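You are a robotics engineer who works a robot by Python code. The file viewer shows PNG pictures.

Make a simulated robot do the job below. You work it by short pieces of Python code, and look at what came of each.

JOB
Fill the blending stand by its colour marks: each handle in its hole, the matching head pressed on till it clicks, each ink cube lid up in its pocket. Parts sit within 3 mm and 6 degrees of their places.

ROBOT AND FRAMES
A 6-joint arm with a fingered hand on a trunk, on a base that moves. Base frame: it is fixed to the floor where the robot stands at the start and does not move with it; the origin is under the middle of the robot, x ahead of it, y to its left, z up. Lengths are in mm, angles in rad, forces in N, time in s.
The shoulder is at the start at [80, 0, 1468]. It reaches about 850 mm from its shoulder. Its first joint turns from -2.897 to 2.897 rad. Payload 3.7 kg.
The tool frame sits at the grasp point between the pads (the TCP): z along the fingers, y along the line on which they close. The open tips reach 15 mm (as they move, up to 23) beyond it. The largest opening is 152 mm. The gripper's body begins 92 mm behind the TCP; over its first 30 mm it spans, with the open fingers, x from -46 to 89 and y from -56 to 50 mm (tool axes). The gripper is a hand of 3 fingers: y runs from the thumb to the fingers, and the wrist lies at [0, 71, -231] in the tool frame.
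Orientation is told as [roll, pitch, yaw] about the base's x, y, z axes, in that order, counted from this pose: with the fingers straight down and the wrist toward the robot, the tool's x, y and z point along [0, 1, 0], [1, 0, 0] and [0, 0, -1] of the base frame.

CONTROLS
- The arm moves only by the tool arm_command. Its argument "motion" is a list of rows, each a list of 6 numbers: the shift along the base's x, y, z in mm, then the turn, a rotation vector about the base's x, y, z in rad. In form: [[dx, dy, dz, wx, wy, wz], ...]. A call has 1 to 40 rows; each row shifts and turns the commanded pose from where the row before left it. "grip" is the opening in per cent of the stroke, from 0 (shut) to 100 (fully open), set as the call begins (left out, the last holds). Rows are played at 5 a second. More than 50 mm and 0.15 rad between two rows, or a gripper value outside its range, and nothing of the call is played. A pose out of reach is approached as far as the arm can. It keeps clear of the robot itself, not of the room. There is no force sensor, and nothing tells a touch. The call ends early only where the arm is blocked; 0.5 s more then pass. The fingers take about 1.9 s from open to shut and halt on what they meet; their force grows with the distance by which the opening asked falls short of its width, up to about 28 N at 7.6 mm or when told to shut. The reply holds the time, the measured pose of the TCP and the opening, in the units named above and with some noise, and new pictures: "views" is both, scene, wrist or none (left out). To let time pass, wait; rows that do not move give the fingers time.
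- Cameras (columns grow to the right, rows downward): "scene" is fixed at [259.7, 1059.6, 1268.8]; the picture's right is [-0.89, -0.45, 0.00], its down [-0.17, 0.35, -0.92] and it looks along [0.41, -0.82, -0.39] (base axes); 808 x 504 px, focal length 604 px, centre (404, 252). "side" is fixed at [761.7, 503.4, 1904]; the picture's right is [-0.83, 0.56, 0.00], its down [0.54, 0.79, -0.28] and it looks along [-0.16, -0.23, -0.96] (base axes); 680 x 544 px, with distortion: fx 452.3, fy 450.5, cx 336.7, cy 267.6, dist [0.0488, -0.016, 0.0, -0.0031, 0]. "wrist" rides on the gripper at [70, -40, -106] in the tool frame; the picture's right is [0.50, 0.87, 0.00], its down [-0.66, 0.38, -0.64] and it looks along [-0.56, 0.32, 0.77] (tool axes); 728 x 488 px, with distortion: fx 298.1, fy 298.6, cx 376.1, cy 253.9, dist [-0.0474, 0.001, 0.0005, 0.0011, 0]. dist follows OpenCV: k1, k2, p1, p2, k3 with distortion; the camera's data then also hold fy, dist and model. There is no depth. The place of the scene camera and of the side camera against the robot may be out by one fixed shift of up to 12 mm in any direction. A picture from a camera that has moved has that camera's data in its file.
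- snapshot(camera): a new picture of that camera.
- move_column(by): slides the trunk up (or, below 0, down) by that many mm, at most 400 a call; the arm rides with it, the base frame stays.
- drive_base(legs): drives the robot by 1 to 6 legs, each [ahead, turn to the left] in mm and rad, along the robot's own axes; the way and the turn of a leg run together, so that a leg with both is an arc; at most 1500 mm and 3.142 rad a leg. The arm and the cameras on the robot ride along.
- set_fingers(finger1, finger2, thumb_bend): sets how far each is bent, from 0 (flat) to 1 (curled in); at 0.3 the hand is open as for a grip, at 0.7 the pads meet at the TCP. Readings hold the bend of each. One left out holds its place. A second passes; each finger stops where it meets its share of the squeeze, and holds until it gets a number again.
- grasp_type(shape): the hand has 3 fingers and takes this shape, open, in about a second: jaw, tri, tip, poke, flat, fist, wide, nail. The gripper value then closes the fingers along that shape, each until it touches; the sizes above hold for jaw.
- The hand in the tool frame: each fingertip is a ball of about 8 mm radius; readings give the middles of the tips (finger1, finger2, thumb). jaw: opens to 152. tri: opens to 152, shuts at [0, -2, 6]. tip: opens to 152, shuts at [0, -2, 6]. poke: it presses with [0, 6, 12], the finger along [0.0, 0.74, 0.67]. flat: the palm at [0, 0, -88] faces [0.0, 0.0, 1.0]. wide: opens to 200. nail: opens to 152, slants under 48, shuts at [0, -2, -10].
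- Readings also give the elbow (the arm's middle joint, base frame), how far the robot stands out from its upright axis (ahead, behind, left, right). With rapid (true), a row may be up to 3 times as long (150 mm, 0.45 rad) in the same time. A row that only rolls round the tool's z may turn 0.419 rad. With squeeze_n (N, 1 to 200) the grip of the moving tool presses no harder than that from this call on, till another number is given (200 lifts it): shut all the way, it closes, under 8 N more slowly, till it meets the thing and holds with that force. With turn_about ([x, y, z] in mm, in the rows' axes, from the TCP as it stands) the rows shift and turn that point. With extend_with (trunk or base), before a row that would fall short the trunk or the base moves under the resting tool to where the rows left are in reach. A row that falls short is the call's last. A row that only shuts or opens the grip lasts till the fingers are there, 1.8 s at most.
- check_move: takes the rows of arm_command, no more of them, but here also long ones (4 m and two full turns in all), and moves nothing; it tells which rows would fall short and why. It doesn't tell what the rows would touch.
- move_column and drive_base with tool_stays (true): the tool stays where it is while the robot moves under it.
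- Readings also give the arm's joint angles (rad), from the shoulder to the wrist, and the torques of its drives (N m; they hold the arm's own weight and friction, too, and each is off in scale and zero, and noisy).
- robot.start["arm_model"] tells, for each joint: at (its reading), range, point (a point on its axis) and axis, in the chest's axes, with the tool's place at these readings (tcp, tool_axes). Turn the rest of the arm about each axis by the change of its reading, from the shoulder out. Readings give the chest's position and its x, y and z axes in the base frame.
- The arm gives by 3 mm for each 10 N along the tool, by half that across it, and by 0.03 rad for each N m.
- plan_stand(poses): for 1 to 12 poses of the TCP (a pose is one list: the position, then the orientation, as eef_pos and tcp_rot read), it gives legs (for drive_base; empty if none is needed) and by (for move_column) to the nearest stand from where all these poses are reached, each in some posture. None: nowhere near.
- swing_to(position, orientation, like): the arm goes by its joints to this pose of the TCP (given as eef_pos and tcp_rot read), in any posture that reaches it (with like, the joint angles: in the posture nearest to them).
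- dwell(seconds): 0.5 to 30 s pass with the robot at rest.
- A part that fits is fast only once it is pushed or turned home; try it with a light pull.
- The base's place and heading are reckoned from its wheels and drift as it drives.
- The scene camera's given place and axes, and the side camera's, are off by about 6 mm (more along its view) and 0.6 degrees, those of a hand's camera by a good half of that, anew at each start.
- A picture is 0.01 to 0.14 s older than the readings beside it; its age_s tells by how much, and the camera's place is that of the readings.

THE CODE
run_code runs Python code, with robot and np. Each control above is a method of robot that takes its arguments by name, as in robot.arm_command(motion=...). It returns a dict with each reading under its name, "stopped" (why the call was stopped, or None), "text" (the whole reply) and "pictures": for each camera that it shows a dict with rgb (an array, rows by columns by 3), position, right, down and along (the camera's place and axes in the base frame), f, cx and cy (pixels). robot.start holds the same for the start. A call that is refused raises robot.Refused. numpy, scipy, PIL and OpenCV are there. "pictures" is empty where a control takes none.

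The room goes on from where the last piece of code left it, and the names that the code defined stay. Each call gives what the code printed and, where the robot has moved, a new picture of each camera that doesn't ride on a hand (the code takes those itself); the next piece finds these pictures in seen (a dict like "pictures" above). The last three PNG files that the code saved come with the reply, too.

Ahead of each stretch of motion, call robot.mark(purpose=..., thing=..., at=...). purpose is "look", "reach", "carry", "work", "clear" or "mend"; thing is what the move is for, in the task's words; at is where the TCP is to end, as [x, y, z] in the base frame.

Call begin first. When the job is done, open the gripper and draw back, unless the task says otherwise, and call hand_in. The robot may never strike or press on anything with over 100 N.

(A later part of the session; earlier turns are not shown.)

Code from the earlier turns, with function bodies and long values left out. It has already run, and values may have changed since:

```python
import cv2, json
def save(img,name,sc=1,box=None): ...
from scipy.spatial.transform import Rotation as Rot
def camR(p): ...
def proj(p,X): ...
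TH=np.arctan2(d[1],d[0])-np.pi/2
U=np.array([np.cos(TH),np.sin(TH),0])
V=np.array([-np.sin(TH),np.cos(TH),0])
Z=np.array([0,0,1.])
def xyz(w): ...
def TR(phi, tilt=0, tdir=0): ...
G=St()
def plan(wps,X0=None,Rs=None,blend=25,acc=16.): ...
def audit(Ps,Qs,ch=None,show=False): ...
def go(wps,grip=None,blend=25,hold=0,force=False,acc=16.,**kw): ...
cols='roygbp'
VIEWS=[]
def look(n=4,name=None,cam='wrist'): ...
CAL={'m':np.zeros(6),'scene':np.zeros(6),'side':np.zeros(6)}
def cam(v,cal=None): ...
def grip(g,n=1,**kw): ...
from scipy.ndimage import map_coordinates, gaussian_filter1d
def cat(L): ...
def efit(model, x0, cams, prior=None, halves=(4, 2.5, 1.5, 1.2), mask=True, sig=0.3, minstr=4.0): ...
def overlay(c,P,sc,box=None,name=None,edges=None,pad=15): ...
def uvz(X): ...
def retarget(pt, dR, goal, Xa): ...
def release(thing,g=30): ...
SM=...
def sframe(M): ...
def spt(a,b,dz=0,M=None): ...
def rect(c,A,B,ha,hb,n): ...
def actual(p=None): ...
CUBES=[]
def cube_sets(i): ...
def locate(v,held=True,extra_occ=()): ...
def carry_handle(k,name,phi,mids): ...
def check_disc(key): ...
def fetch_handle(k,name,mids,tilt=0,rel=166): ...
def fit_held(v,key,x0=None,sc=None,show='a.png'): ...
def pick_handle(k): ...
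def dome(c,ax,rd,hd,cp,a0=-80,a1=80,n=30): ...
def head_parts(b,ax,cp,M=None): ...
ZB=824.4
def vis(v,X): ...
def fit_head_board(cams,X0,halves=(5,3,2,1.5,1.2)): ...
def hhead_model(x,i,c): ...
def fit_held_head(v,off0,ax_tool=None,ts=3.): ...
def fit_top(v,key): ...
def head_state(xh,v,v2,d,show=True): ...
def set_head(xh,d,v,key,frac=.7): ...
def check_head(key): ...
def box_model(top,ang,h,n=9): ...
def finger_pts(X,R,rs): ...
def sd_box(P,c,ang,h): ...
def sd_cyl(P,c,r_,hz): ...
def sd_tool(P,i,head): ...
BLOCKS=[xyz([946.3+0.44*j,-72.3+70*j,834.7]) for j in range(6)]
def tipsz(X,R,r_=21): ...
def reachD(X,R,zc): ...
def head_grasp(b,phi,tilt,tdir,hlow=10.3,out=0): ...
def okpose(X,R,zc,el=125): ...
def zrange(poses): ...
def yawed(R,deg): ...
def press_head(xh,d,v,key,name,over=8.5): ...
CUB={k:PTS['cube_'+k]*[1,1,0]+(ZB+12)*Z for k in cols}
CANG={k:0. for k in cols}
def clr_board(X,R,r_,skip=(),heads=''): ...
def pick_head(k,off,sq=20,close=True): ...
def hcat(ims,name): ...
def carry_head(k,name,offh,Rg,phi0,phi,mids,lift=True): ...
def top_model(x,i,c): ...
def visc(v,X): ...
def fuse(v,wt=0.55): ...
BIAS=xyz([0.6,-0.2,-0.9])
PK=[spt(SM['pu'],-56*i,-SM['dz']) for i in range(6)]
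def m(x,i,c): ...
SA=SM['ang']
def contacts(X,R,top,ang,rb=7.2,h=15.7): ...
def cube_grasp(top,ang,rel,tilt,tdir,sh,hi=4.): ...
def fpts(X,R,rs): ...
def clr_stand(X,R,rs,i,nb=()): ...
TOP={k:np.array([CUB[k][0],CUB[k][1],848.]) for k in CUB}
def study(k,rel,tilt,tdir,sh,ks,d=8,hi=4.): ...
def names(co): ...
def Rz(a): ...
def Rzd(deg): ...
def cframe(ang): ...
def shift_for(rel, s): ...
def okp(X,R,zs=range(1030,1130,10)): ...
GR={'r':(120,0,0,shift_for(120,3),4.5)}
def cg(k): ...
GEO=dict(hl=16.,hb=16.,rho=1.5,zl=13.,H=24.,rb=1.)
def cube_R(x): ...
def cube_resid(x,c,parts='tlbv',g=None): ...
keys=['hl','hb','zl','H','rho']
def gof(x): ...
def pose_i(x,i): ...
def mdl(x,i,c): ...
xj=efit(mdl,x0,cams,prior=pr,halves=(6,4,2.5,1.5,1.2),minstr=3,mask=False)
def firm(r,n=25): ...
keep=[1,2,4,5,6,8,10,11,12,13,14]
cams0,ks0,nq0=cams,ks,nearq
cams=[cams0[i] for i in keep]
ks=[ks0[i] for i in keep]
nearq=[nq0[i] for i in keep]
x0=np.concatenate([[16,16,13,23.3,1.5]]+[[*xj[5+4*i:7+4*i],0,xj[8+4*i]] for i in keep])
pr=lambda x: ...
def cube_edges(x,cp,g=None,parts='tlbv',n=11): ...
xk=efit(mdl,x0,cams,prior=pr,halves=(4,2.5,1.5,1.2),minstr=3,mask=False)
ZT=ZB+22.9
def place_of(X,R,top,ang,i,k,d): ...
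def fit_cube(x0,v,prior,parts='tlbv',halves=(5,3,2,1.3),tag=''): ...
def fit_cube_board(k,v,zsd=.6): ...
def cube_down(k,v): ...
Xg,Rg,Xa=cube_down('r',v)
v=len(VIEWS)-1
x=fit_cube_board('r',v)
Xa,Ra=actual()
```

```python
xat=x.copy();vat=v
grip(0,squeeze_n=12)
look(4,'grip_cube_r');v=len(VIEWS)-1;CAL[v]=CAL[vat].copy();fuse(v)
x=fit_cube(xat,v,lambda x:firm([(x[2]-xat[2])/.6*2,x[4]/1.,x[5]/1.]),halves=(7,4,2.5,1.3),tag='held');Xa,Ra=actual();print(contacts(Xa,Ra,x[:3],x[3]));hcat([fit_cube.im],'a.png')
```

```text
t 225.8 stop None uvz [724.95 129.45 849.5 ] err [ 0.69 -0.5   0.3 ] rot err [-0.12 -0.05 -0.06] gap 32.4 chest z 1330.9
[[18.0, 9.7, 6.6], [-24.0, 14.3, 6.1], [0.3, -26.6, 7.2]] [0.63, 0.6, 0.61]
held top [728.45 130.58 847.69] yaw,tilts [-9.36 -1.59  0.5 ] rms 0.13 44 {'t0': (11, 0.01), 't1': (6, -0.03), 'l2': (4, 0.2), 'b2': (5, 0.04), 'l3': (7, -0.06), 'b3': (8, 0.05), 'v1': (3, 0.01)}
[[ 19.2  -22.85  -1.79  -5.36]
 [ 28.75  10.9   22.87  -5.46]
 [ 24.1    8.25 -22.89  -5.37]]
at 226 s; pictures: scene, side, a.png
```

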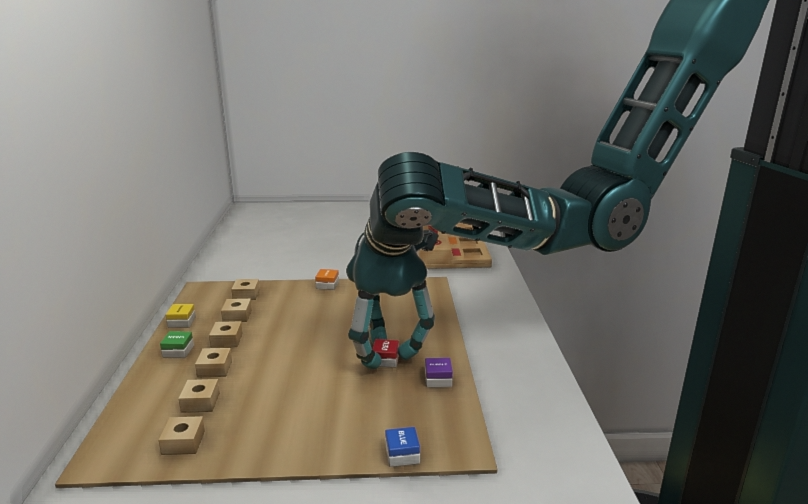

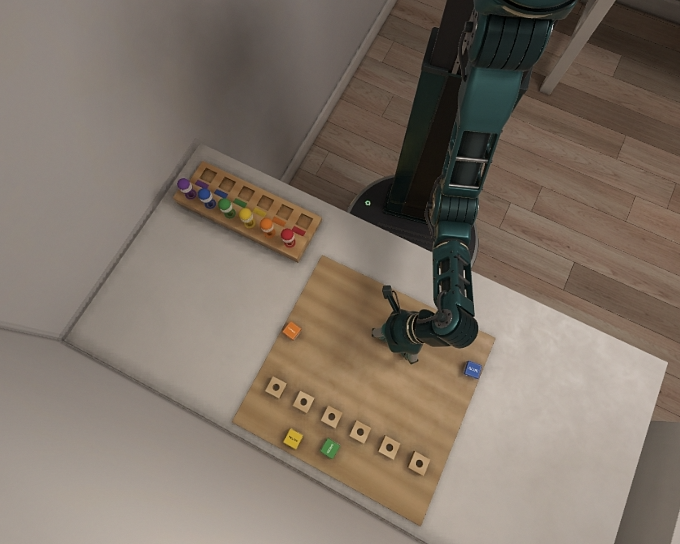

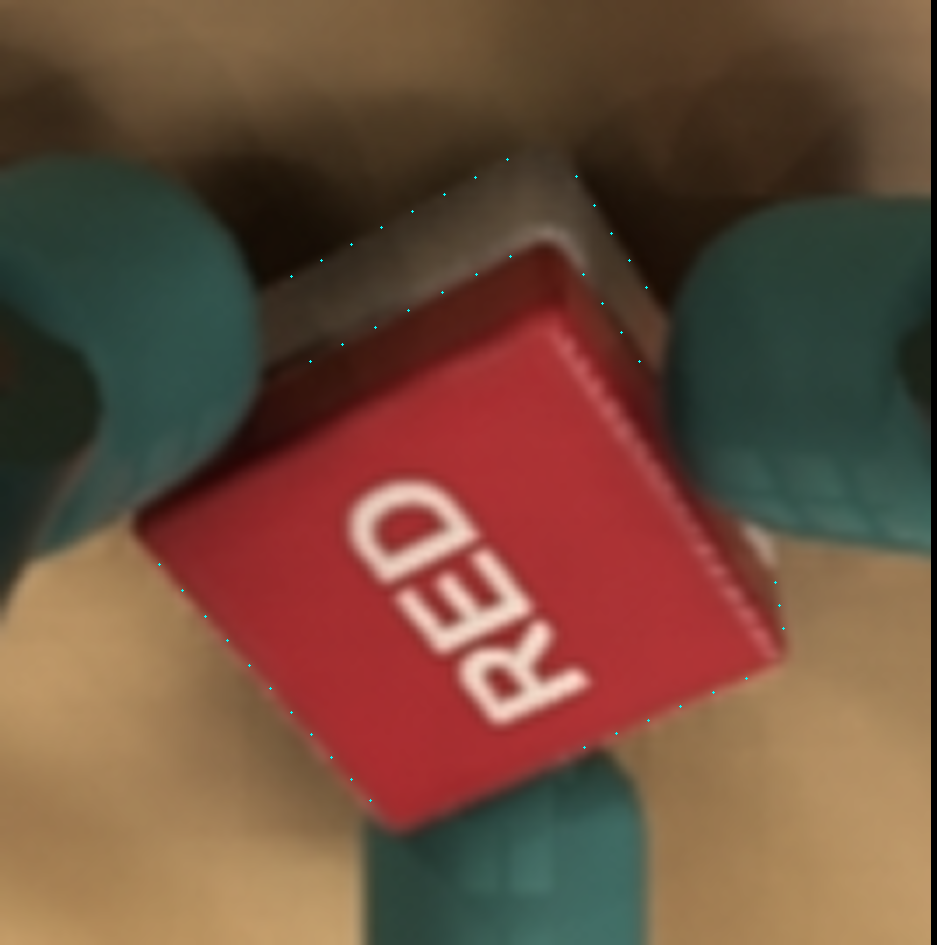

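```python
keys2=['zl','H','hb']
cams=[cam(95),cam(vat)];nearq=[(c_['position']-xat[:3])@cube_R(xat) for c_ in cams]
def mdl2(x,i,c):
    g=dict(GEO);g.update(zip(keys2,x[:3]));y=x[3+4*i:7+4*i];cube_edges.q=nearq[i];o=cube_edges(np.array([*y,0,0]),c['position'],g,'tlbv');cube_edges.q=None;return o
xq=efit(mdl2,[12.4,22.9,15.92,*xat[:4],*xat[:4]],cams,prior=lambda x:firm([(x[1]-23)/.3*2,(x[2]-15.92)/.1*2]),halves=(2.5,1.5,1.2),minstr=3)
print(xq[:3],uvz(xq[3:6]),xq[6],uvz(xq[7:10]),xq[10],efit.rms)
GEO.update(zip(keys2,xq[:3]))
xat=fit_cube_board('r',vat)
xh=fit_cube(xat,v,lambda x:firm([(x[2]-xat[2])/.6*2,x[4]/.5,x[5]/.5]),halves=(7,4,2.5,1.3),tag='held');vh=v
def carry_cube(x,v0,v1):
    c0,c1=cam(v0),cam(v1);M=camR(c1).T@camR(c0);return move_cube(x,M,c0['position'],c1['position'])
def move_cube(x,M,p0,p1):
    P=p1+M@(x[:3]-p0);C=M@cube_R(x);zz=C[:,2];tl=np.cross(Z,zz);Rt=Rot.from_rotvec(tl).as_matrix();C0=Rt.T@C
    yaw=np.degrees(np.arctan2(C0[1,0],C0[0,0])-TH);yaw=(yaw+45)%90-45
    return np.array([*P,yaw,np.degrees(tl@U),np.degrees(tl@V)])
def cube_goal(x,i,h,k=0,Xa=None,level=True):
    # commanded pose that puts the cube's bottom h above the plate over pocket i
    C=cube_R(x);Cg=cframe(SA+90*k);dR=Cg@C.T if level else Rzd(SA+90*k-x[3]);bot=x[:3]-GEO['H']*C[:,2]
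    return retarget(bot,dR,PK[i]+h*Z,actual()[0] if Xa is None else Xa)
Xp,Rp=cube_goal(xh,0,12,level=False);print(uvz(Xp),zrange([(Xp,Rp),(Xp-20*Z,Rp)]))
robot.mark(purpose='carry',thing='red ink cube',at=(Xp-20*Z).tolist())
r=go([(G.X+38*Z,None,25),(Xp+25*Z+45*V,Rp),(Xp,None,22)],blend=30,hold=1)
def at_pocket(k,name):
    global xh,vh
    i=cols.index(k);look(5,name);v=len(VIEWS)-1;fuse(v)
    def occ(x): return [np.array([x[:3]+cube_R(x)@[a*19,b*19,z] for a in(-1,1) for b in(-1,1) for z in(2,-25)])]
    x0=carry_cube(xh,vh,v);locate(v,False,occ(x0));x0=carry_cube(xh,vh,v)
    x=fit_cube(x0,v,lambda x:firm([(x[2]-x0[2])/.5*2,(x[4]-x0[4])/.5,(x[5]-x0[5])/.5]),halves=(5,3,2,1.3),tag='in hand',parts=at_pocket.parts)
    bot=x[:3]-GEO['H']*cube_R(x)[:,2];O,A,B=sframe(SM);d=bot-PK[i]
    print('slip',uvz(x[:3]-x0[:3]),x[3:]-x0[3:],'| bottom - pocket',np.array([d@A,d@B,d[2]]),'yaw err',round(x[3]-SA,2),'tilts',x[4:])
    xh,vh=x,v;c=cam(v);uv=proj(c,bot[None])[0].astype(int)
    P=np.vstack([cube_edges(x,c['position'])[0],cat(rect(PK[i],A,B,SM['ps'],SM['ps'],9))[0]])
    hcat([overlay(c,P,7,box=(uv[0]-75,uv[1]-65,uv[0]+75,uv[1]+85))],'a.png');return x
at_pocket.parts='tlbv'
x=at_pocket('r','hov_pk_r');save(VIEWS[-1]['rgb'],'b.png',2)
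```

```text
[13.13 23.06 15.96] [727.6  129.13 847.1 ] -9.687941683775488 [727.14 129.27 847.96] -9.645211326390298 0.17681547093275476
r top [727.23 129.41 847.68] yaw,tilts [-9.47 -0.01  0.  ] rms 0.2 73 {'t0': (11, -0.01), 't1': (11, 0.33), 'l2': (11, -0.09), 'b2': (11, 0.08), 'l3': (9, -0.03), 'b3': (11, 0.11), 'v1': (5, 0.1), 'v3': (4, -0.03)}
held top [728.59 130.39 847.53] yaw,tilts [-8.77 -0.2   0.57] rms 0.14 46 {'t0': (11, -0.04), 't1': (6, 0.01), 'l2': (6, -0.37), 'b2': (5, 0.08), 'l3': (7, 0.03), 'b3': (8, 0.04), 'v1': (3, -0.04)}
[ 556.78 -203.84  874.37] (1240, 1470)
t 229.0 stop None uvz [ 556.36 -204.91  875.4 ] err [-0.42 -1.07  1.03] rot err [-0.16  0.17 -0.1 ] gap 32.4 chest z 1330.9
locate 98 [-1.44 -0.58 -0.94  0.28 -5.87 -0.21] n 139 rms 0.28 cmd err [ 0.71 -1.57 -0.27]
in hand top [ 562.07 -203.99  874.84] yaw,tilts [-1.41  0.3   1.18] rms 0.33 36 {'t0': (11, 0.35), 't1': (5, 0.34), 'l2': (2, 1.38), 'b2': (4, 0.17), 'l3': (4, 0.3), 'b3': (7, 0.03), 'v1': (3, -0.15)}
slip [ 0.74 -0.25  1.51] [-0.75  0.45  0.38] | bottom - pocket [ 0.91 -0.89 14.14] yaw err -0.65 tilts [0.3  1.18]
at 229 s; pictures: scene, side, a.png, b.png
```

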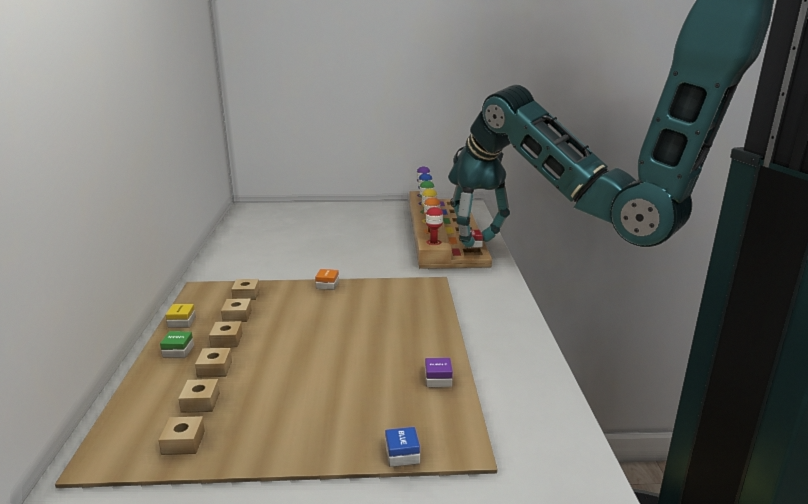

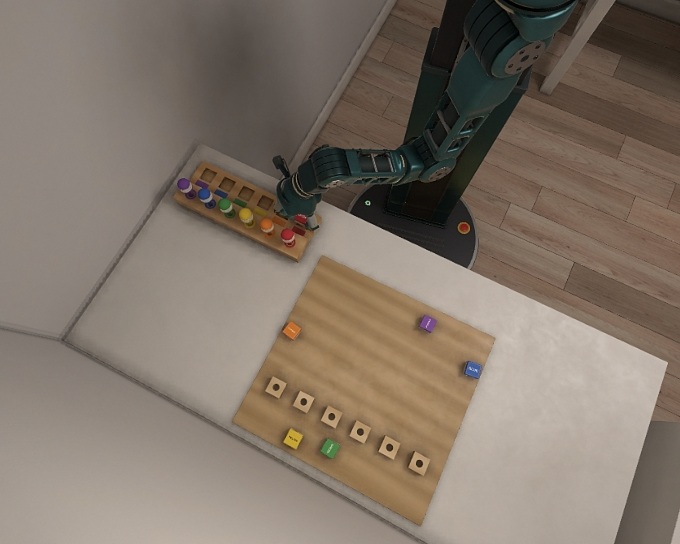

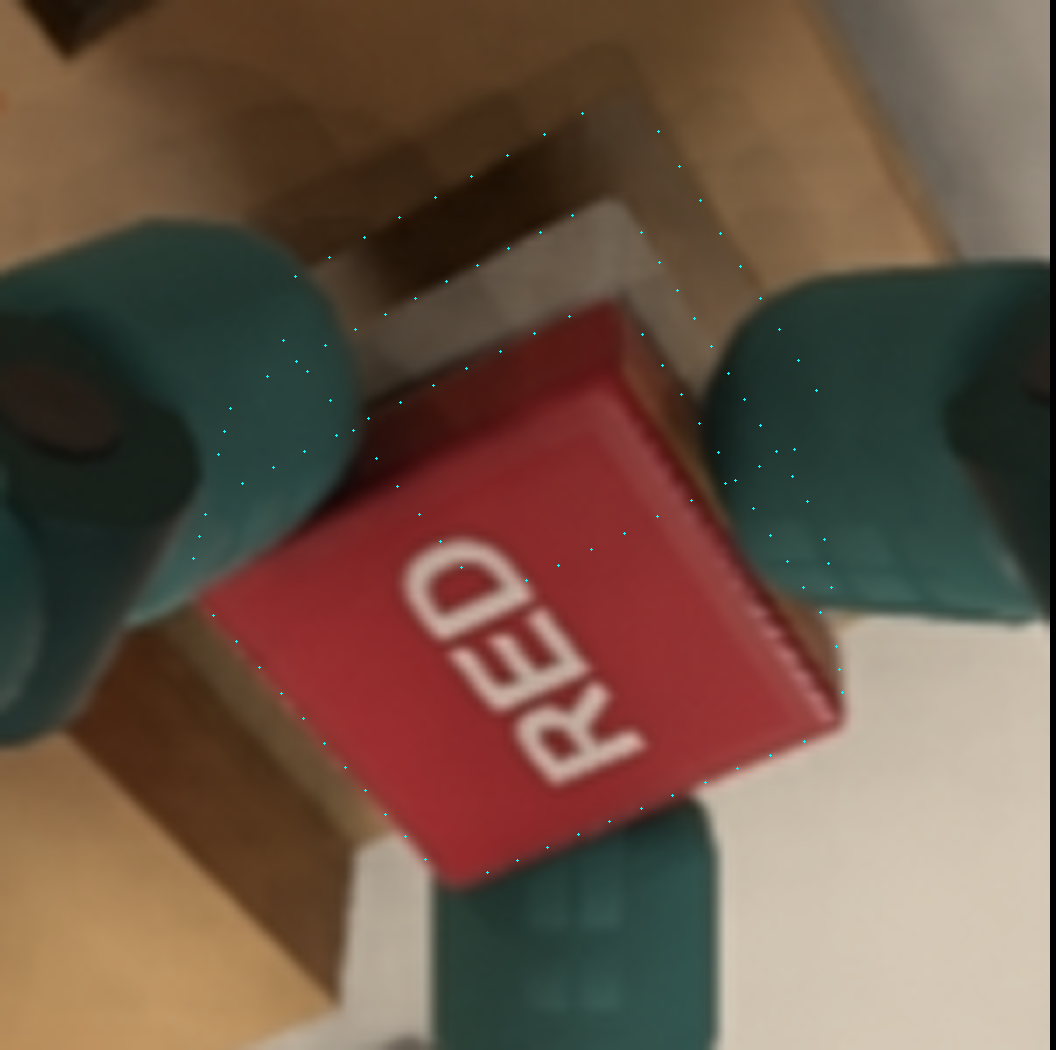

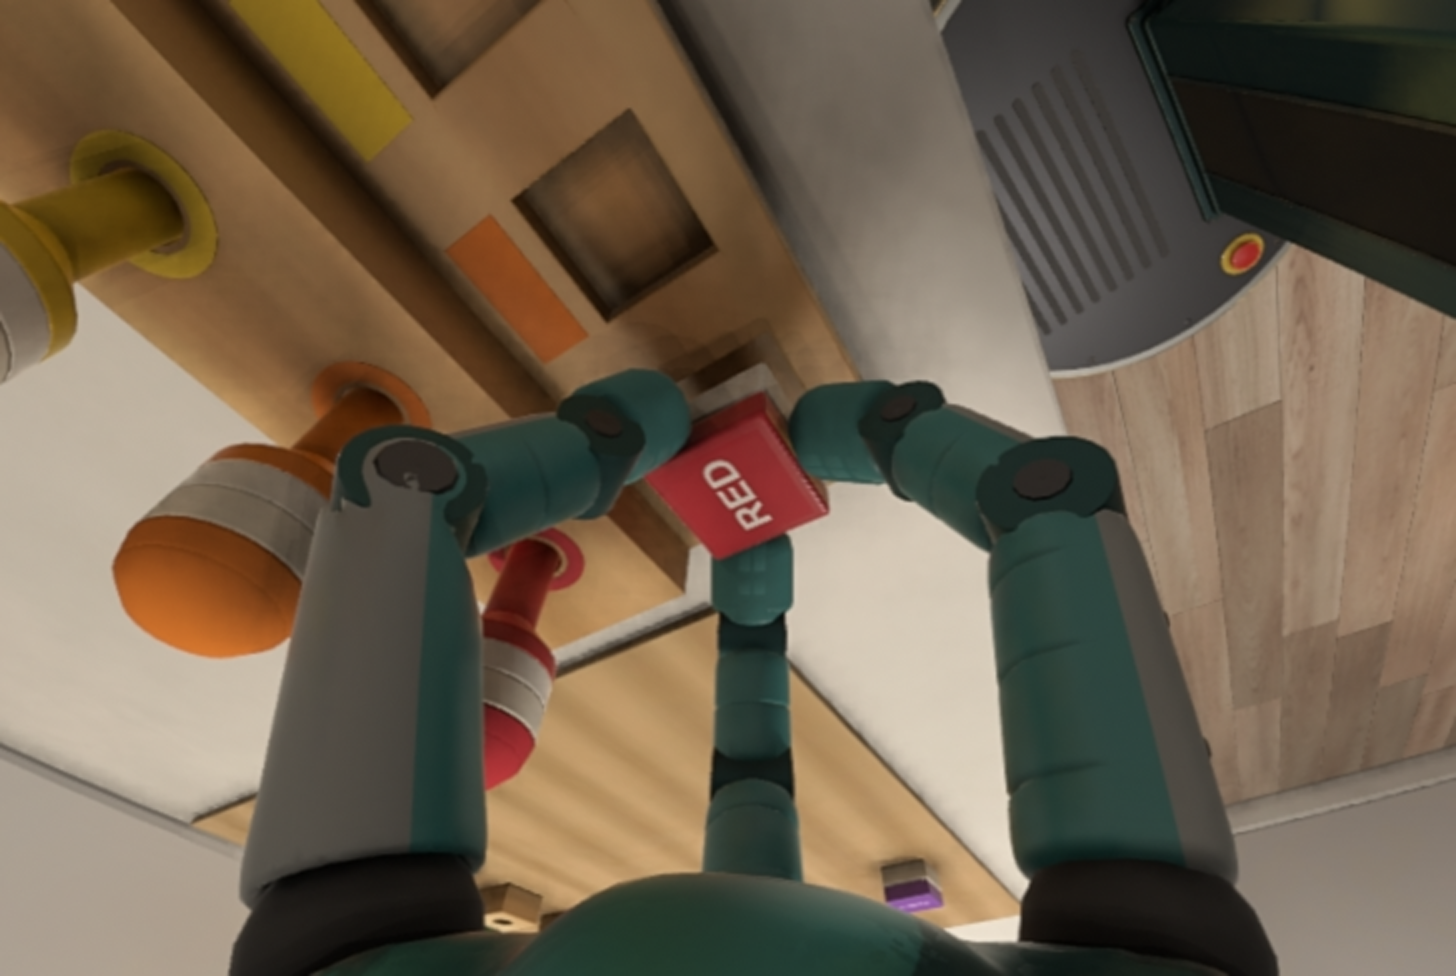

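```python
def fingermask(p):
    im=cv2.GaussianBlur(p['rgb'],(0,0),.7).astype(float);r_,g_,b_=im[...,0],im[...,1],im[...,2]
    m=((g_>r_*1.12)&(b_>r_*1.02)&(b_>.74*g_)&(b_<1.08*g_)).astype(np.uint8)
    m=cv2.morphologyEx(m,cv2.MORPH_OPEN,np.ones((5,5),np.uint8));return cv2.dilate(m,np.ones((fingermask.d,fingermask.d),np.uint8))>0
fingermask.d=7
def fit_cube(x0,v,prior,parts='tlbv',halves=(5,3,2,1.3),tag='',n=25):
    c=cam(v);cube_edges.q=(c['position']-x0[:3])@cube_R(x0)
    x=efit(lambda x,i,c:cube_edges(x,c['position'],None,parts,n),x0,[c],prior=prior,halves=halves,minstr=2.5)
    P=cube_edges(x,c['position'],None,parts,n)[0];e,nr,ok=efit.M[0];d=((proj(c,P)-e)*nr).sum(1);lab=cube_edges.lab
    rs={l:(int(ok[lab==l].sum()),round(float(np.median(d[(lab==l)&ok])),2)) for l in dict.fromkeys(lab.tolist()) if ok[lab==l].any()}
    print(tag,'top',uvz(x[:3]),'yaw,tilts',x[3:],'sd',efit.sd,'rms',round(efit.rms,2),rs)
    fit_cube.im=overlay(c,P[ok],7,pad=22);cube_edges.q=None;return x
def rel_pk(x,i):
    O,A,B=sframe(SM);d=x[:3]-GEO['H']*cube_R(x)[:,2]-PK[i];return np.array([d@A,d@B,d[2],x[3]-SA,x[4],x[5]])
ims=[]
for vv,xs in((vat,xat),(vat+1,xat),(vh,xh)):
    xf=fit_cube(xs,vv,lambda x:firm([x[4]/6,x[5]/6]),halves=(6,3,2,1.3),tag=str(vv));ims.append(fit_cube.im)
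    Xa,Ra=actual(VIEWS[vv]);print('   in tool',(xf[:3]-Xa)@Ra,np.mean([r_['fingertips'] for r_ in VIEWS[vv]['rs']],0).ravel())
print(rel_pk(xf,0));hcat(ims[1:],'a.png')
```

```text
96 top [727.17 129.35 847.87] yaw,tilts [-9.53 -0.2   0.06] sd [0.05 0.09 0.13 0.13 0.2  0.18] rms 0.21 {'t0': (25, -0.1), 't1': (25, 0.37), 'l2': (25, -0.1), 'b2': (25, 0.07), 'l3': (22, 0.05), 'b3': (25, 0.04), 'v1': (5, 0.14), 'v3': (4, -0.1)}
Traceback (most recent call last):
  File "code103", line 18, in <module>
    Xa,Ra=actual(VIEWS[vv]);print('   in tool',(xf[:3]-Xa)@Ra,np.mean([r_['fingertips'] for r_ in VIEWS[vv]['rs']],0).ravel())
                                                                       ~~^^^^^^^^^^^^^^
KeyError: 'fingertips'
at 229 s; pictures: none, as the robot has not moved
```

```python
ims=[]
for vv,xs in((vat,xat),(vat+1,xat),(vh,xh)):
    xf=fit_cube(xs,vv,lambda x:firm([x[4]/6,x[5]/6]),halves=(6,3,2,1.3),tag=str(vv));ims.append(fit_cube.im)
    Xa,Ra=actual(VIEWS[vv]);print('   in tool',(xf[:3]-Xa)@Ra)
print(rel_pk(xf,0),G.last['fingertips']);hcat(ims[1:],'a.png')
```

```text
96 top [727.17 129.35 847.87] yaw,tilts [-9.53 -0.2   0.06] sd [0.05 0.09 0.13 0.13 0.2  0.18] rms 0.21 {'t0': (25, -0.1), 't1': (25, 0.37), 'l2': (25, -0.1), 'b2': (25, 0.07), 'l3': (22, 0.05), 'b3': (25, 0.04), 'v1': (5, 0.14), 'v3': (4, -0.1)}
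   in tool [-2.44 -0.77  0.36]
97 top [728.74 130.43 847.4 ] yaw,tilts [-8.7  -0.24  1.04] sd [0.09 0.1  0.14 0.2  0.23 0.33] rms 0.16 {'t0': (25, 0.01), 't1': (13, 0.04), 'l2': (11, -0.2), 'b2': (12, -0.02), 'l3': (17, 0.05), 'b3': (19, 0.03), 'v1': (3, -0.15)}
   in tool [-4.34 -0.37  0.89]
98 top [ 560.94 -204.81  876.39] yaw,tilts [-1.12  0.93 -0.87] sd [0.11 0.17 0.25 0.32 0.32 0.4 ] rms 0.37 {'t0': (25, 0.09), 't1': (10, -0.1), 'l2': (6, 0.22), 'b2': (10, 0.02), 'l3': (14, 0.18), 'b3': (16, -0.15), 'v1': (3, 1.19)}
   in tool [-3.31 -1.11 -2.31]
[ 0.62 -1.47 15.69 -0.36  0.93 -0.87] [[16.2, 9.5, 5.1], [-22.8, 11.3, 4.5], [0.0, -25.9, 5.4]]
at 229 s; pictures: a.png
```

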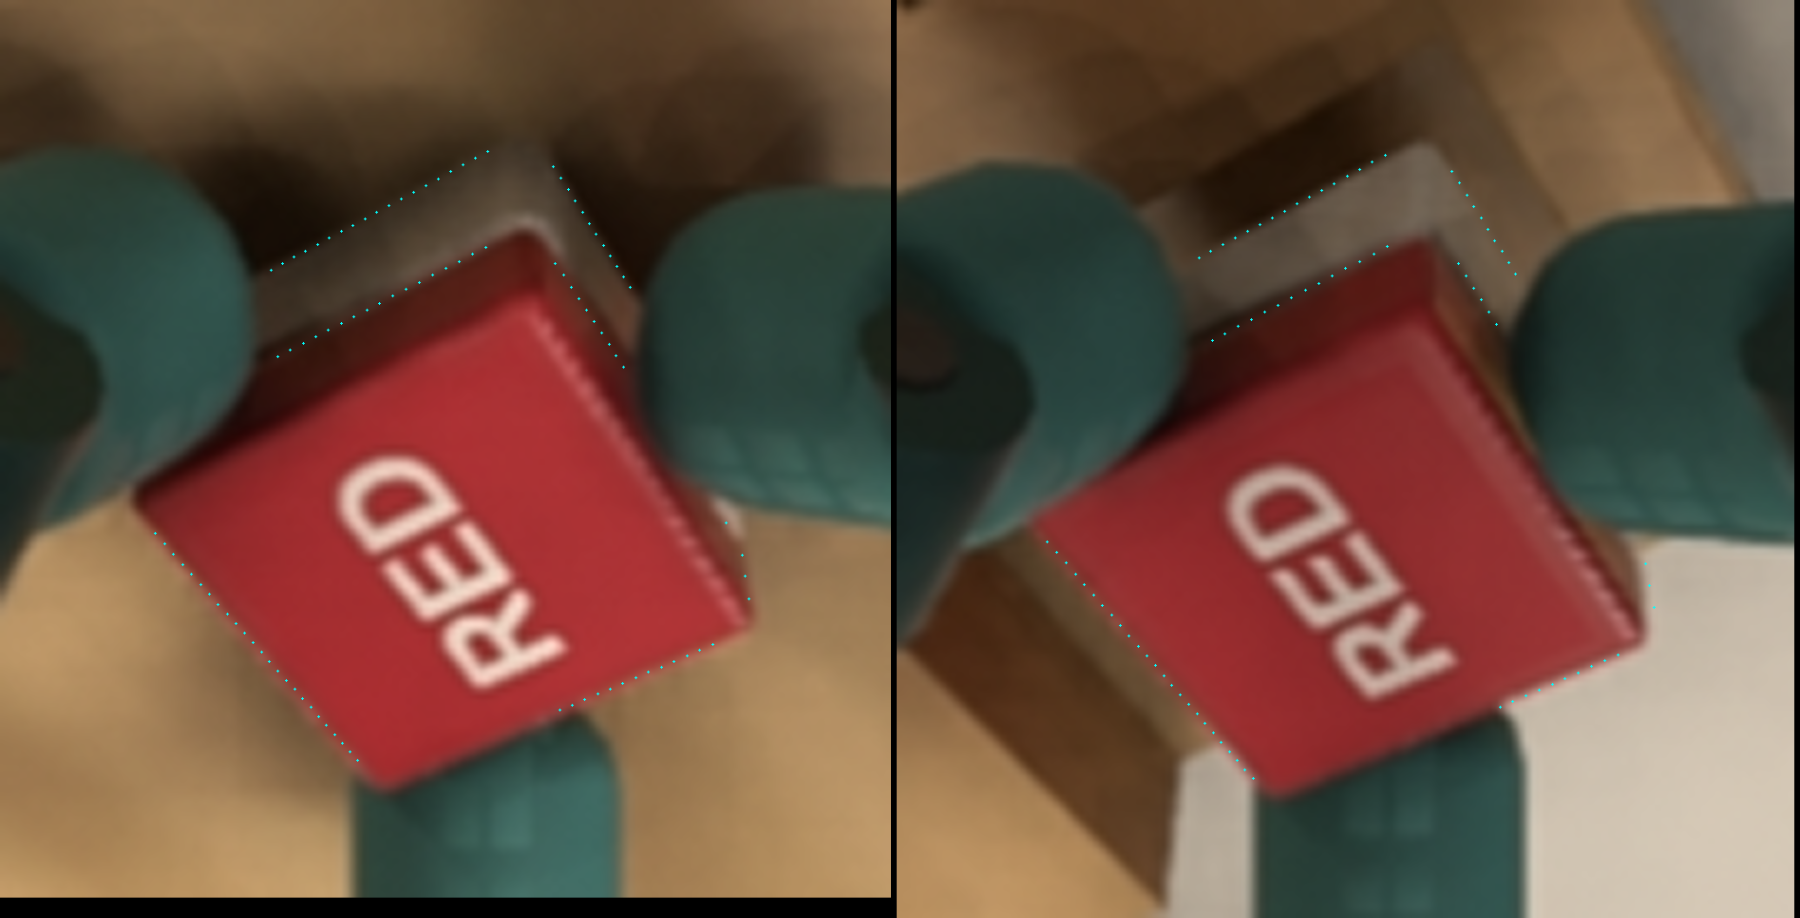

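```python
from scipy.ndimage import binary_dilation
def chan(c,k):
    im=c['rgb'].astype(np.float32);return cv2.GaussianBlur(im[...,0] if k in 'ygb' else im[...,1] if k=='p' or k=='r' else im[...,2],(0,0),.6)
def samp(im,uv): return map_coordinates(im,[uv[:,1],uv[:,0]],order=3,mode='nearest')
def make_tmpl(k,x,v):
    c=cam(v);g=np.arange(-12.5,12.51,.45);gx,gy=np.meshgrid(g,g);Pl=np.stack([gx.ravel(),gy.ravel(),0*gx.ravel()],1)
    T=samp(chan(c,k),proj(c,x[:3]+Pl@cube_R(x).T));dev=np.abs(T-np.median(T));m=binary_dilation((dev>.4*dev.max()).reshape(gx.shape),iterations=3).ravel()
    return dict(k=k,P=Pl[m],T=(T[m]-T[m].mean())/T[m].std(),rot=0)
from scipy.ndimage import spline_filter
def tmpl_res(tm,v):
    c=cam(v);im=spline_filter(chan(c,tm['k']),3,mode='nearest');Pl=tm['P']@Rzd(tm['rot']).T
    def res(x):
        uv=proj(c,x[:3]+Pl@cube_R(x).T);I=map_coordinates(im,[uv[:,1],uv[:,0]],order=3,mode='nearest',prefilter=False)
        Am=np.stack([I,np.ones_like(I),Pl[:,0],Pl[:,1],I*Pl[:,0],I*Pl[:,1]],1);co=np.linalg.lstsq(Am,tm['T'],rcond=None)[0];return (Am@co-tm['T'])/.12
    return res
def fit_held(x0,v,tsd=3,parts='tlbv',halves=(5,3,2,1.3)):
    tr=tmpl_res(TM,v)
    x=fit_cube(x0,v,lambda x:firm([(x[4]-x0[4])/tsd,(x[5]-x0[5])/tsd,(x[2]-x0[2])/2]),parts,halves[:2],tag='  edges')
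    x=fit_cube(x,v,lambda x:np.concatenate([tr(x),firm([(x[4]-x0[4])/tsd,(x[5]-x0[5])/tsd])]),parts,halves[1:],tag='  +text');Xa,Ra=actual(VIEWS[v])
    print('  text rms',round(tr(x).std()*.12,3),len(TM['T']),'in tool',(x[:3]-Xa)@Ra);return x
xat=fit_cube(xat,vat,lambda x:firm([x[4]*20,x[5]*20]),tag='at');TM=make_tmpl('r',xat,vat)
x97=fit_held(xat+[0,0,0,0,0,0],vat+1,halves=(7,4,2,1.3));x95=fit_held(xat,95);xf=fit_held(xf,vh);print(rel_pk(xf,0))
```

```text
at top [727.16 129.32 847.89] yaw,tilts [-9.48 -0.01  0.  ] sd [0.03 0.07 0.12 0.13 0.05 0.05] rms 0.23 {'t0': (25, -0.1), 't1': (25, 0.25), 'l2': (25, -0.11), 'b2': (25, 0.08), 'l3': (22, -0.02), 'b3': (25, 0.09), 'v1': (5, 0.16), 'v3': (4, -0.11)}
  edges top [728.44 130.33 847.65] yaw,tilts [-8.99 -0.28  0.26] sd [0.07 0.08 0.12 0.17 0.21 0.27] rms 0.15 {'t0': (25, 0.0), 't1': (13, -0.07), 'l2': (11, -0.08), 'b2': (12, -0.07), 'l3': (17, -0.01), 'b3': (19, -0.01), 'v1': (3, 0.02)}
  +text top [728.46 130.25 847.82] yaw,tilts [-9.17 -0.13  0.12] sd [0.01 0.05 0.07 0.05 0.07 0.09] rms 0.24 {'t0': (25, -0.27), 't1': (12, -0.21), 'l2': (11, -0.54), 'b2': (12, 0.11), 'l3': (17, 0.03), 'b3': (19, 0.08), 'v1': (3, -0.18)}
  text rms 0.062 1052 in tool [-4.01 -0.45  0.46]
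  edges top [726.79 129.3  846.75] yaw,tilts [-11.68  -1.23  -8.91] sd [0.06 0.11 0.19 0.15 0.22 0.22] rms 0.54 {'t0': (25, 0.0), 't1': (25, 0.05), 'l2': (25, 0.36), 'b2': (25, -0.42), 'l3': (25, 0.26), 'b3': (25, 0.04), 'v1': (6, -0.46), 'v3': (6, -0.75)}
  +text top [727.42 129.07 847.62] yaw,tilts [-9.52 -0.19  0.37] sd [0.02 0.06 0.11 0.06 0.08 0.17] rms 0.21 {'t0': (25, 0.01), 't1': (25, -0.23), 'l3': (25, 0.39), 'b3': (24, -0.11), 'v1': (5, 0.05), 'v3': (6, -0.01)}
  text rms 0.129 1052 in tool [-4.24 -2.32 42.26]
  edges top [ 561.16 -205.41  876.41] yaw,tilts [-0.92  2.79 -0.01] sd [0.08 0.12 0.15 0.24 0.29 0.32] rms 0.63 {'t0': (25, -0.06), 't1': (10, 0.03), 'l2': (7, 0.47), 'b2': (10, -0.18), 'l3': (14, 0.48), 'b3': (17, -0.21), 'v1': (3, 0.7)}
  +text top [ 562.08 -204.23  875.25] yaw,tilts [-1.11  0.5   1.85] sd [0.01 0.06 0.07 0.05 0.07 0.1 ] rms 0.26 {'t0': (25, 0.1), 't1': (10, 0.06), 'l2': (6, -0.59), 'b2': (10, 0.01), 'l3': (10, 0.28), 'b3': (17, 0.05), 'v1': (3, -0.08)}
  text rms 0.059 1052 in tool [-4.6  -1.14 -1.17]
[ 0.66 -1.05 14.55 -0.35  0.5   1.85]
at 229 s; pictures: none, as the robot has not moved
```

```python
xh=xf
def at_pocket(k,name,show=True):
    global xh,vh
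    i=cols.index(k);look(5,name);v=len(VIEWS)-1;fuse(v)
    def occ(x): return [np.array([x[:3]+cube_R(x)@[a*19,b*19,z] for a in(-1,1) for b in(-1,1) for z in(2,-25)])]
    x0=carry_cube(xh,vh,v);locate(v,False,occ(x0));x0=carry_cube(xh,vh,v)
    x=fit_held(x0,v,parts=at_pocket.parts);O,A,B=sframe(SM)
    print('slip',uvz(x[:3]-x0[:3]),x[3:]-x0[3:],'| rel pocket',rel_pk(x,i))
    xh,vh=x,v;c=cam(v);uv=proj(c,(x[:3]-14*Z)[None])[0].astype(int)
    P=np.vstack([cube_edges(x,c['position'])[0],cat(rect(PK[i],A,B,SM['ps'],SM['ps'],9))[0]])
    at_pocket.im=overlay(c,P,7,box=(uv[0]-75,uv[1]-75,uv[0]+75,uv[1]+75));hcat([at_pocket.im],'a.png');return x
at_pocket.parts='tlbv'
Xp,Rp=cube_goal(xh,0,2.5);print(uvz(Xp-G.X))
r=go([(Xp,Rp,10)],hold=1)
x=at_pocket('r','rim_pk_r')
```

```text
[ -1.35   1.23 -12.18]
t 229.8 stop None uvz [ 555.64 -203.94  862.4 ] err [ 0.21 -1.32  0.2 ] rot err [-0.14  0.02  0.19] gap 33.4 chest z 1330.9
locate 99 [-0.65 -1.27 -0.21  0.06 -2.53  0.07] n 141 rms 0.33 cmd err [ 0.31 -1.63 -0.6 ]
  edges top [ 559.53 -204.46  864.69] yaw,tilts [-0.47  1.93  2.08] sd [0.08 0.12 0.19 0.25 0.25 0.37] rms 0.82 {'t0': (24, 0.68), 't1': (10, -0.94), 'l2': (6, 0.54), 'b2': (8, 0.58), 'l3': (14, 0.01), 'b3': (18, -0.34), 'v1': (3, 0.89)}
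  +text top [ 560.3  -202.78  862.88] yaw,tilts [-0.6  -0.54 -0.73] sd [0.01 0.06 0.07 0.05 0.07 0.1 ] rms 0.28 {'t0': (25, 0.29), 't1': (11, 0.11), 'l2': (7, -0.57), 'b2': (9, -0.1), 'l3': (10, 0.35), 'b3': (16, -0.01), 'v1': (3, -0.13)}
  text rms 0.073 1052 in tool [-4.72 -0.94 -1.16]
slip [ 0.01  0.24 -0.  ] [ 0.02 -0.54 -0.52] | rel pocket [-0.1  -0.04  2.18  0.16 -0.54 -0.73]
at 230 s; pictures: scene, side, a.png
```

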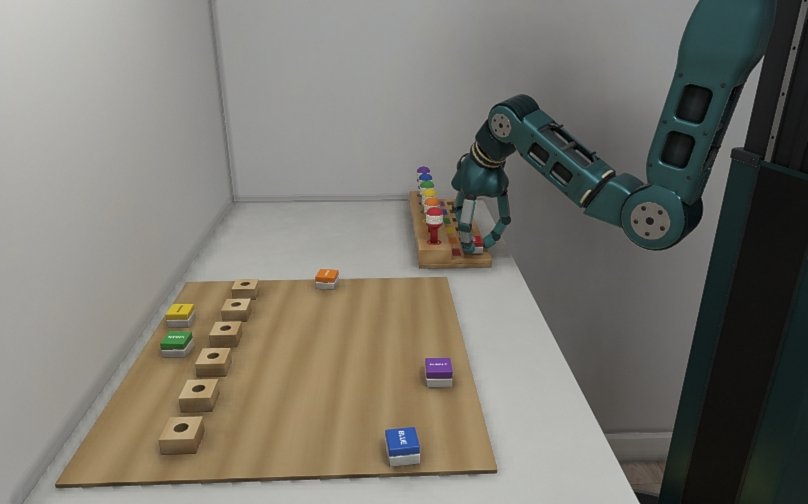

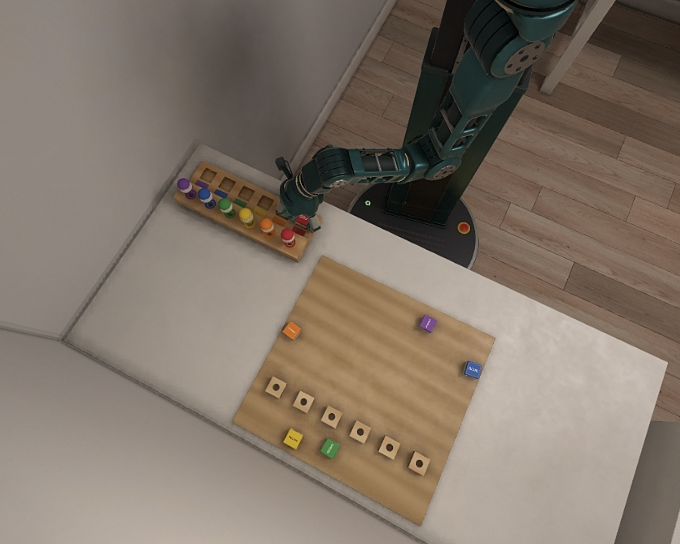

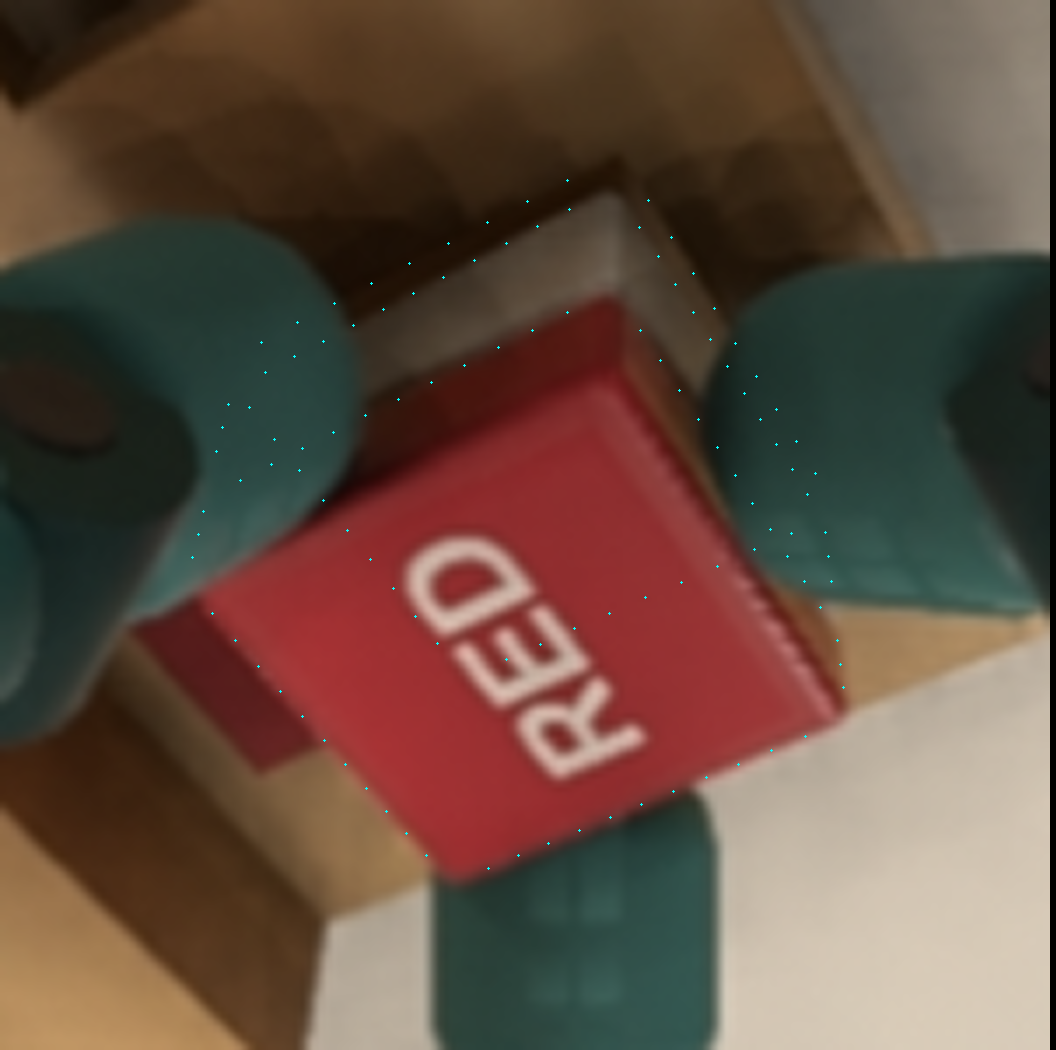

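```python
Xp,Rp=cube_goal(xh,0,-7.5,level=False);r=go([(Xp,None,4)],hold=1)
at_pocket.parts='tlv';x=at_pocket('r','in_pk_r');at_pocket.parts='tlbv'
```

```text
t 230.7 stop None uvz [ 556.14 -203.64  852.3 ] err [ 0.61 -1.08 -0.22] rot err [-0.11  0.07  0.02] gap 33.3 chest z 1330.9
locate 100 [ 0.19  0.61 -0.47 -0.03 -2.79  0.25] n 131 rms 0.36 cmd err [ 0.91 -1.29 -0.09]
  edges top [ 559.62 -203.86  856.11] yaw,tilts [-2.02 -1.74 -1.61] sd [0.08 0.16 0.22 0.22 0.37 0.49] rms 0.4 {'t0': (24, -0.04), 't1': (18, 0.23), 'l2': (5, 0.11), 'l3': (14, -0.05), 'v1': (3, 0.56)}
  +text top [ 561.   -202.45  853.73] yaw,tilts [-0.57 -0.44 -0.76] sd [0.01 0.1  0.12 0.06 0.11 0.13] rms 0.48 {'t0': (25, 0.43), 't1': (11, 0.18), 'l2': (6, -0.37), 'l3': (13, -0.06), 'v1': (3, -0.18)}
  text rms 0.078 1052 in tool [-4.7  -1.01 -1.18]
slip [ 0.01 -0.07  0.02] [-0.01  0.23 -0.04] | rel pocket [ 0.61  0.34 -6.97  0.19 -0.44 -0.76]
at 231 s; pictures: scene, side, a.png
```

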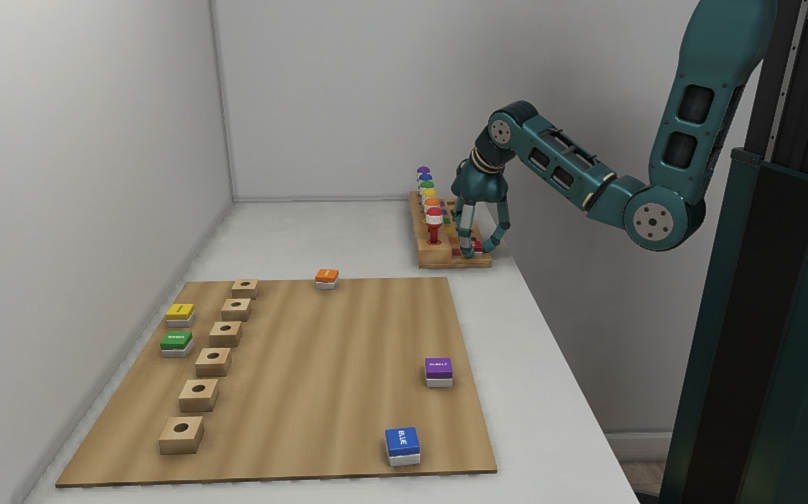

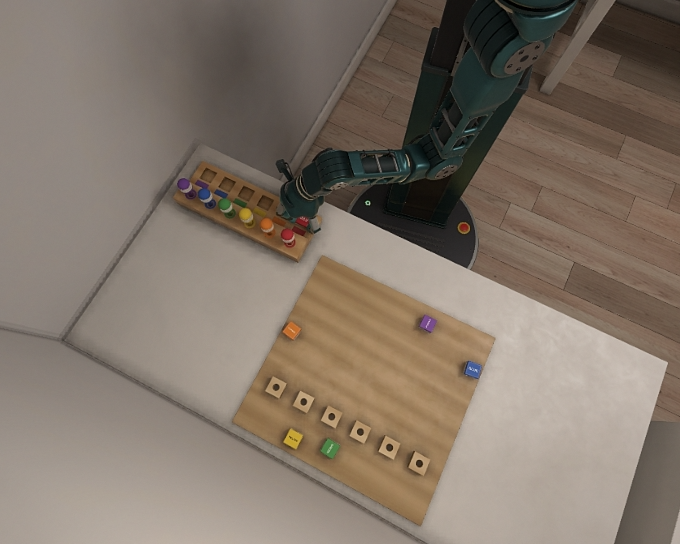

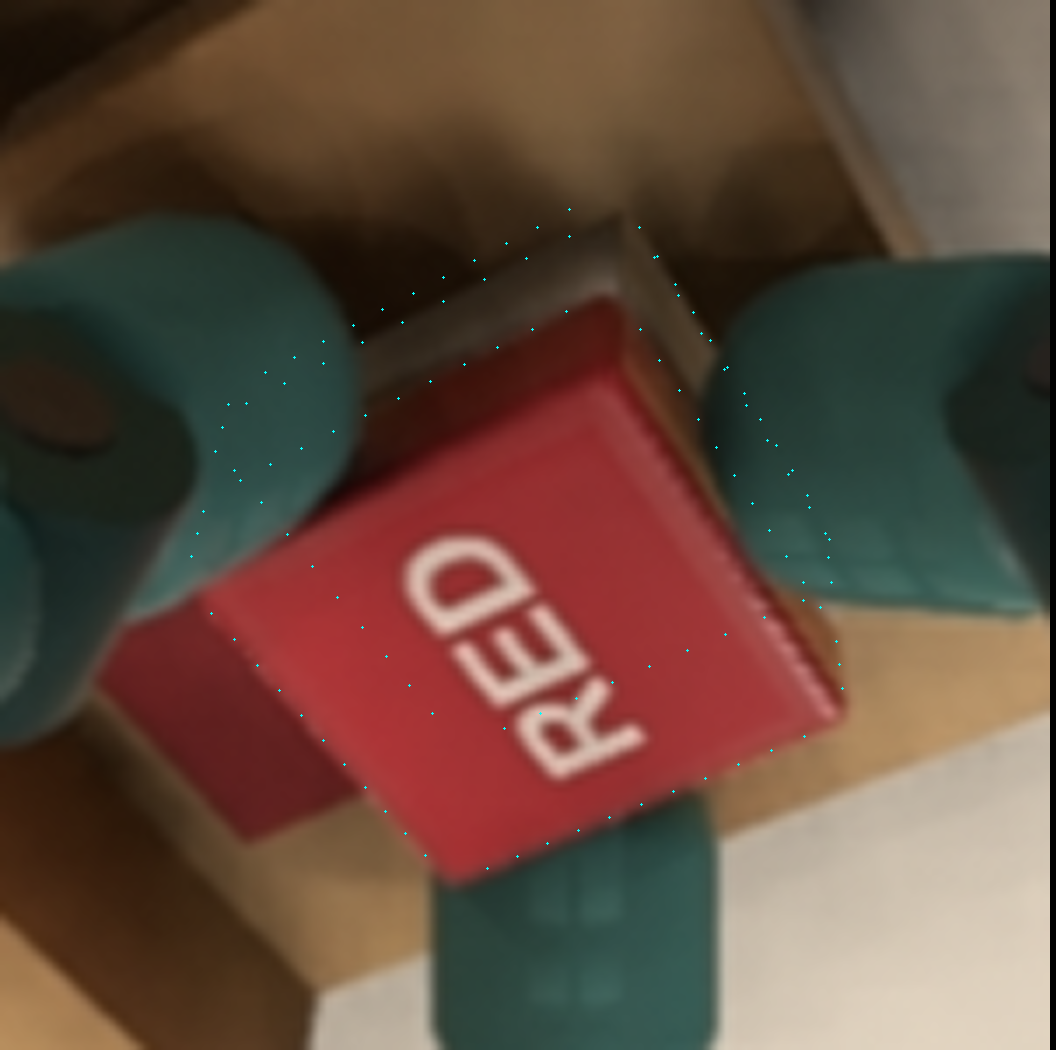

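```python
def let_go(k,g):
    i=cols.index(k);release(NAME[k]+' ink cube',g);CUBES.append(i);CUB.pop(k,None)
    look(4,'rel_cube_'+k);v=len(VIEWS)-1;fuse(v);locate(v,False)
    x0=np.array([*(xh[:3]*[1,1,0]+(PK[i][2]-8+GEO['H'])*Z),xh[3],0,0]);x=fit_held(x0,v,parts='tlv');print('SEAT',k,rel_pk(x,i));return fit_cube.im
NAME=dict(zip(cols,['red','orange','yellow','green','blue','purple']))
def path_clr(wps,rs,blend=25,held=None,skip=()):
    rows,Ps,Qs=plan(wps,blend=blend);P2=[];best={}
    for j in range(len(Ps)-1):
        for t in (0,.33,.67):
            X=Ps[j]*(1-t)+Ps[j+1]*t;R=(Rot.from_rotvec(rows[j,3:]*t)*Qs[j]).as_matrix();P2.append((X,R))
    P2.append((Ps[-1],Qs[-1].as_matrix()))
    for j,(X,R) in enumerate(P2):
        P,rad=fpts(X,R,rs);ex=np.array([[0,0,-125.],[72,-41,-112],[0,71,-231]])@R.T+X;P=np.vstack([P,ex]);rad=np.concatenate([rad,[50,20,55]])
        o={'step':(sd_box(P,spt(0,-140,-15),SA,np.array([29,176,15]))-rad).min(),'tool':min((sd_tool(P,i,True)-rad).min() for i in range(6)),
           'wall':min((P@V+583-rad).min(),(1083-P@U-rad).min()),
           'board':min([(sd_box(P,B_,-.4,np.array([18,18,10.4]))-rad).min() for B_ in BLOCKS]+[(sd_box(P,CUB[k],CANG[k],np.array([16,16,12]))-rad).min() for k in CUB if k not in skip])}
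        if CUBES: o['cubes']=min([(sd_box(P,PK[i]+3.5*Z,SA,np.array([16.3,16.3,11.5]))-rad).min() for i in CUBES if cols[i] not in skip]+[99])
        if held is not None:
            H_=X+held@R.T;o['held']=min([sd_box(H_,spt(0,-140,-15),SA,np.array([29,176,15])).min()]+[sd_tool(H_,i,True).min() for i in range(6)]+[sd_box(H_,PK[i]+3.5*Z,SA,np.array([16.3,16.3,11.5])).min() for i in CUBES]+[sd_box(H_,B_,-.4,np.array([18,18,10.4])).min() for B_ in BLOCKS]+[sd_box(H_,CUB[k],CANG[k],np.array([16,16,12])).min() for k in CUB if k not in skip])
        for k_,d in o.items():
            if k_ not in best or d<best[k_][0]: best[k_]=(round(float(d),1),j//3)
    print(len(rows),'rows',audit(Ps,Qs)[:2],best);return best
im=let_go('r',32);hcat([im],'a.png')
GR['o']=(90,4,0,shift_for(90,3),3.7);print(GR['o'])
Xg,Rg=cg('o')
wps=[(G.X+40*Z,None,25),(xyz([585,-135,940]),TR(108)),(Xg+70*Z-40*U,Rg),(Xg+40*Z-BIAS,None,30)]
b=path_clr(wps,[32]*3,30,skip='r')
```

```text
t 232.2 stop None uvz [ 555.92 -203.64  852.6 ] err [ 0.39 -1.07  0.08] rot err [-0.11  0.07  0.02] gap 53.1 chest z 1330.9
[[29.0, 17.4, 5.1], [-31.4, 18.1, 5.9], [0.3, -32.8, 5.4]] [0.57, 0.55, 0.57]
locate 101 [-0.   -0.11 -0.41  4.28 -4.47 -0.13] n 133 rms 0.35 cmd err [ 0.65 -1.33  0.11]
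  edges top [ 561.16 -203.38  853.11] yaw,tilts [-0.65  1.1   1.35] sd [0.04 0.11 0.16 0.16 0.3  0.34] rms 0.47 {'t0': (25, 0.2), 't1': (25, 0.23), 'l2': (25, -0.03), 'l3': (25, -0.17), 'v1': (6, -0.17), 'v3': (3, -0.68)}
  +text top [ 561.31 -202.64  852.12] yaw,tilts [-0.82  0.37 -0.45] sd [0.01 0.07 0.09 0.05 0.09 0.11] rms 0.33 {'t0': (25, 0.41), 't1': (25, 0.35), 'l2': (25, -0.06), 'l3': (25, -0.03), 'v1': (5, -0.25), 'v3': (3, -0.08)}
  text rms 0.058 1052 in tool [-5.08 -1.38  0.66]
SEAT r [ 0.8   0.48 -8.58 -0.06  0.37 -0.45]
(90, 4, 0, array([-0., -3.]), 3.7)
12 rows ([], 184) {'step': (16.5, 0), 'tool': (17.1, 4), 'wall': (206.8, 12), 'board': (27.1, 12), 'cubes': (99.0, 0)}
at 232 s; pictures: scene, side, a.png
```

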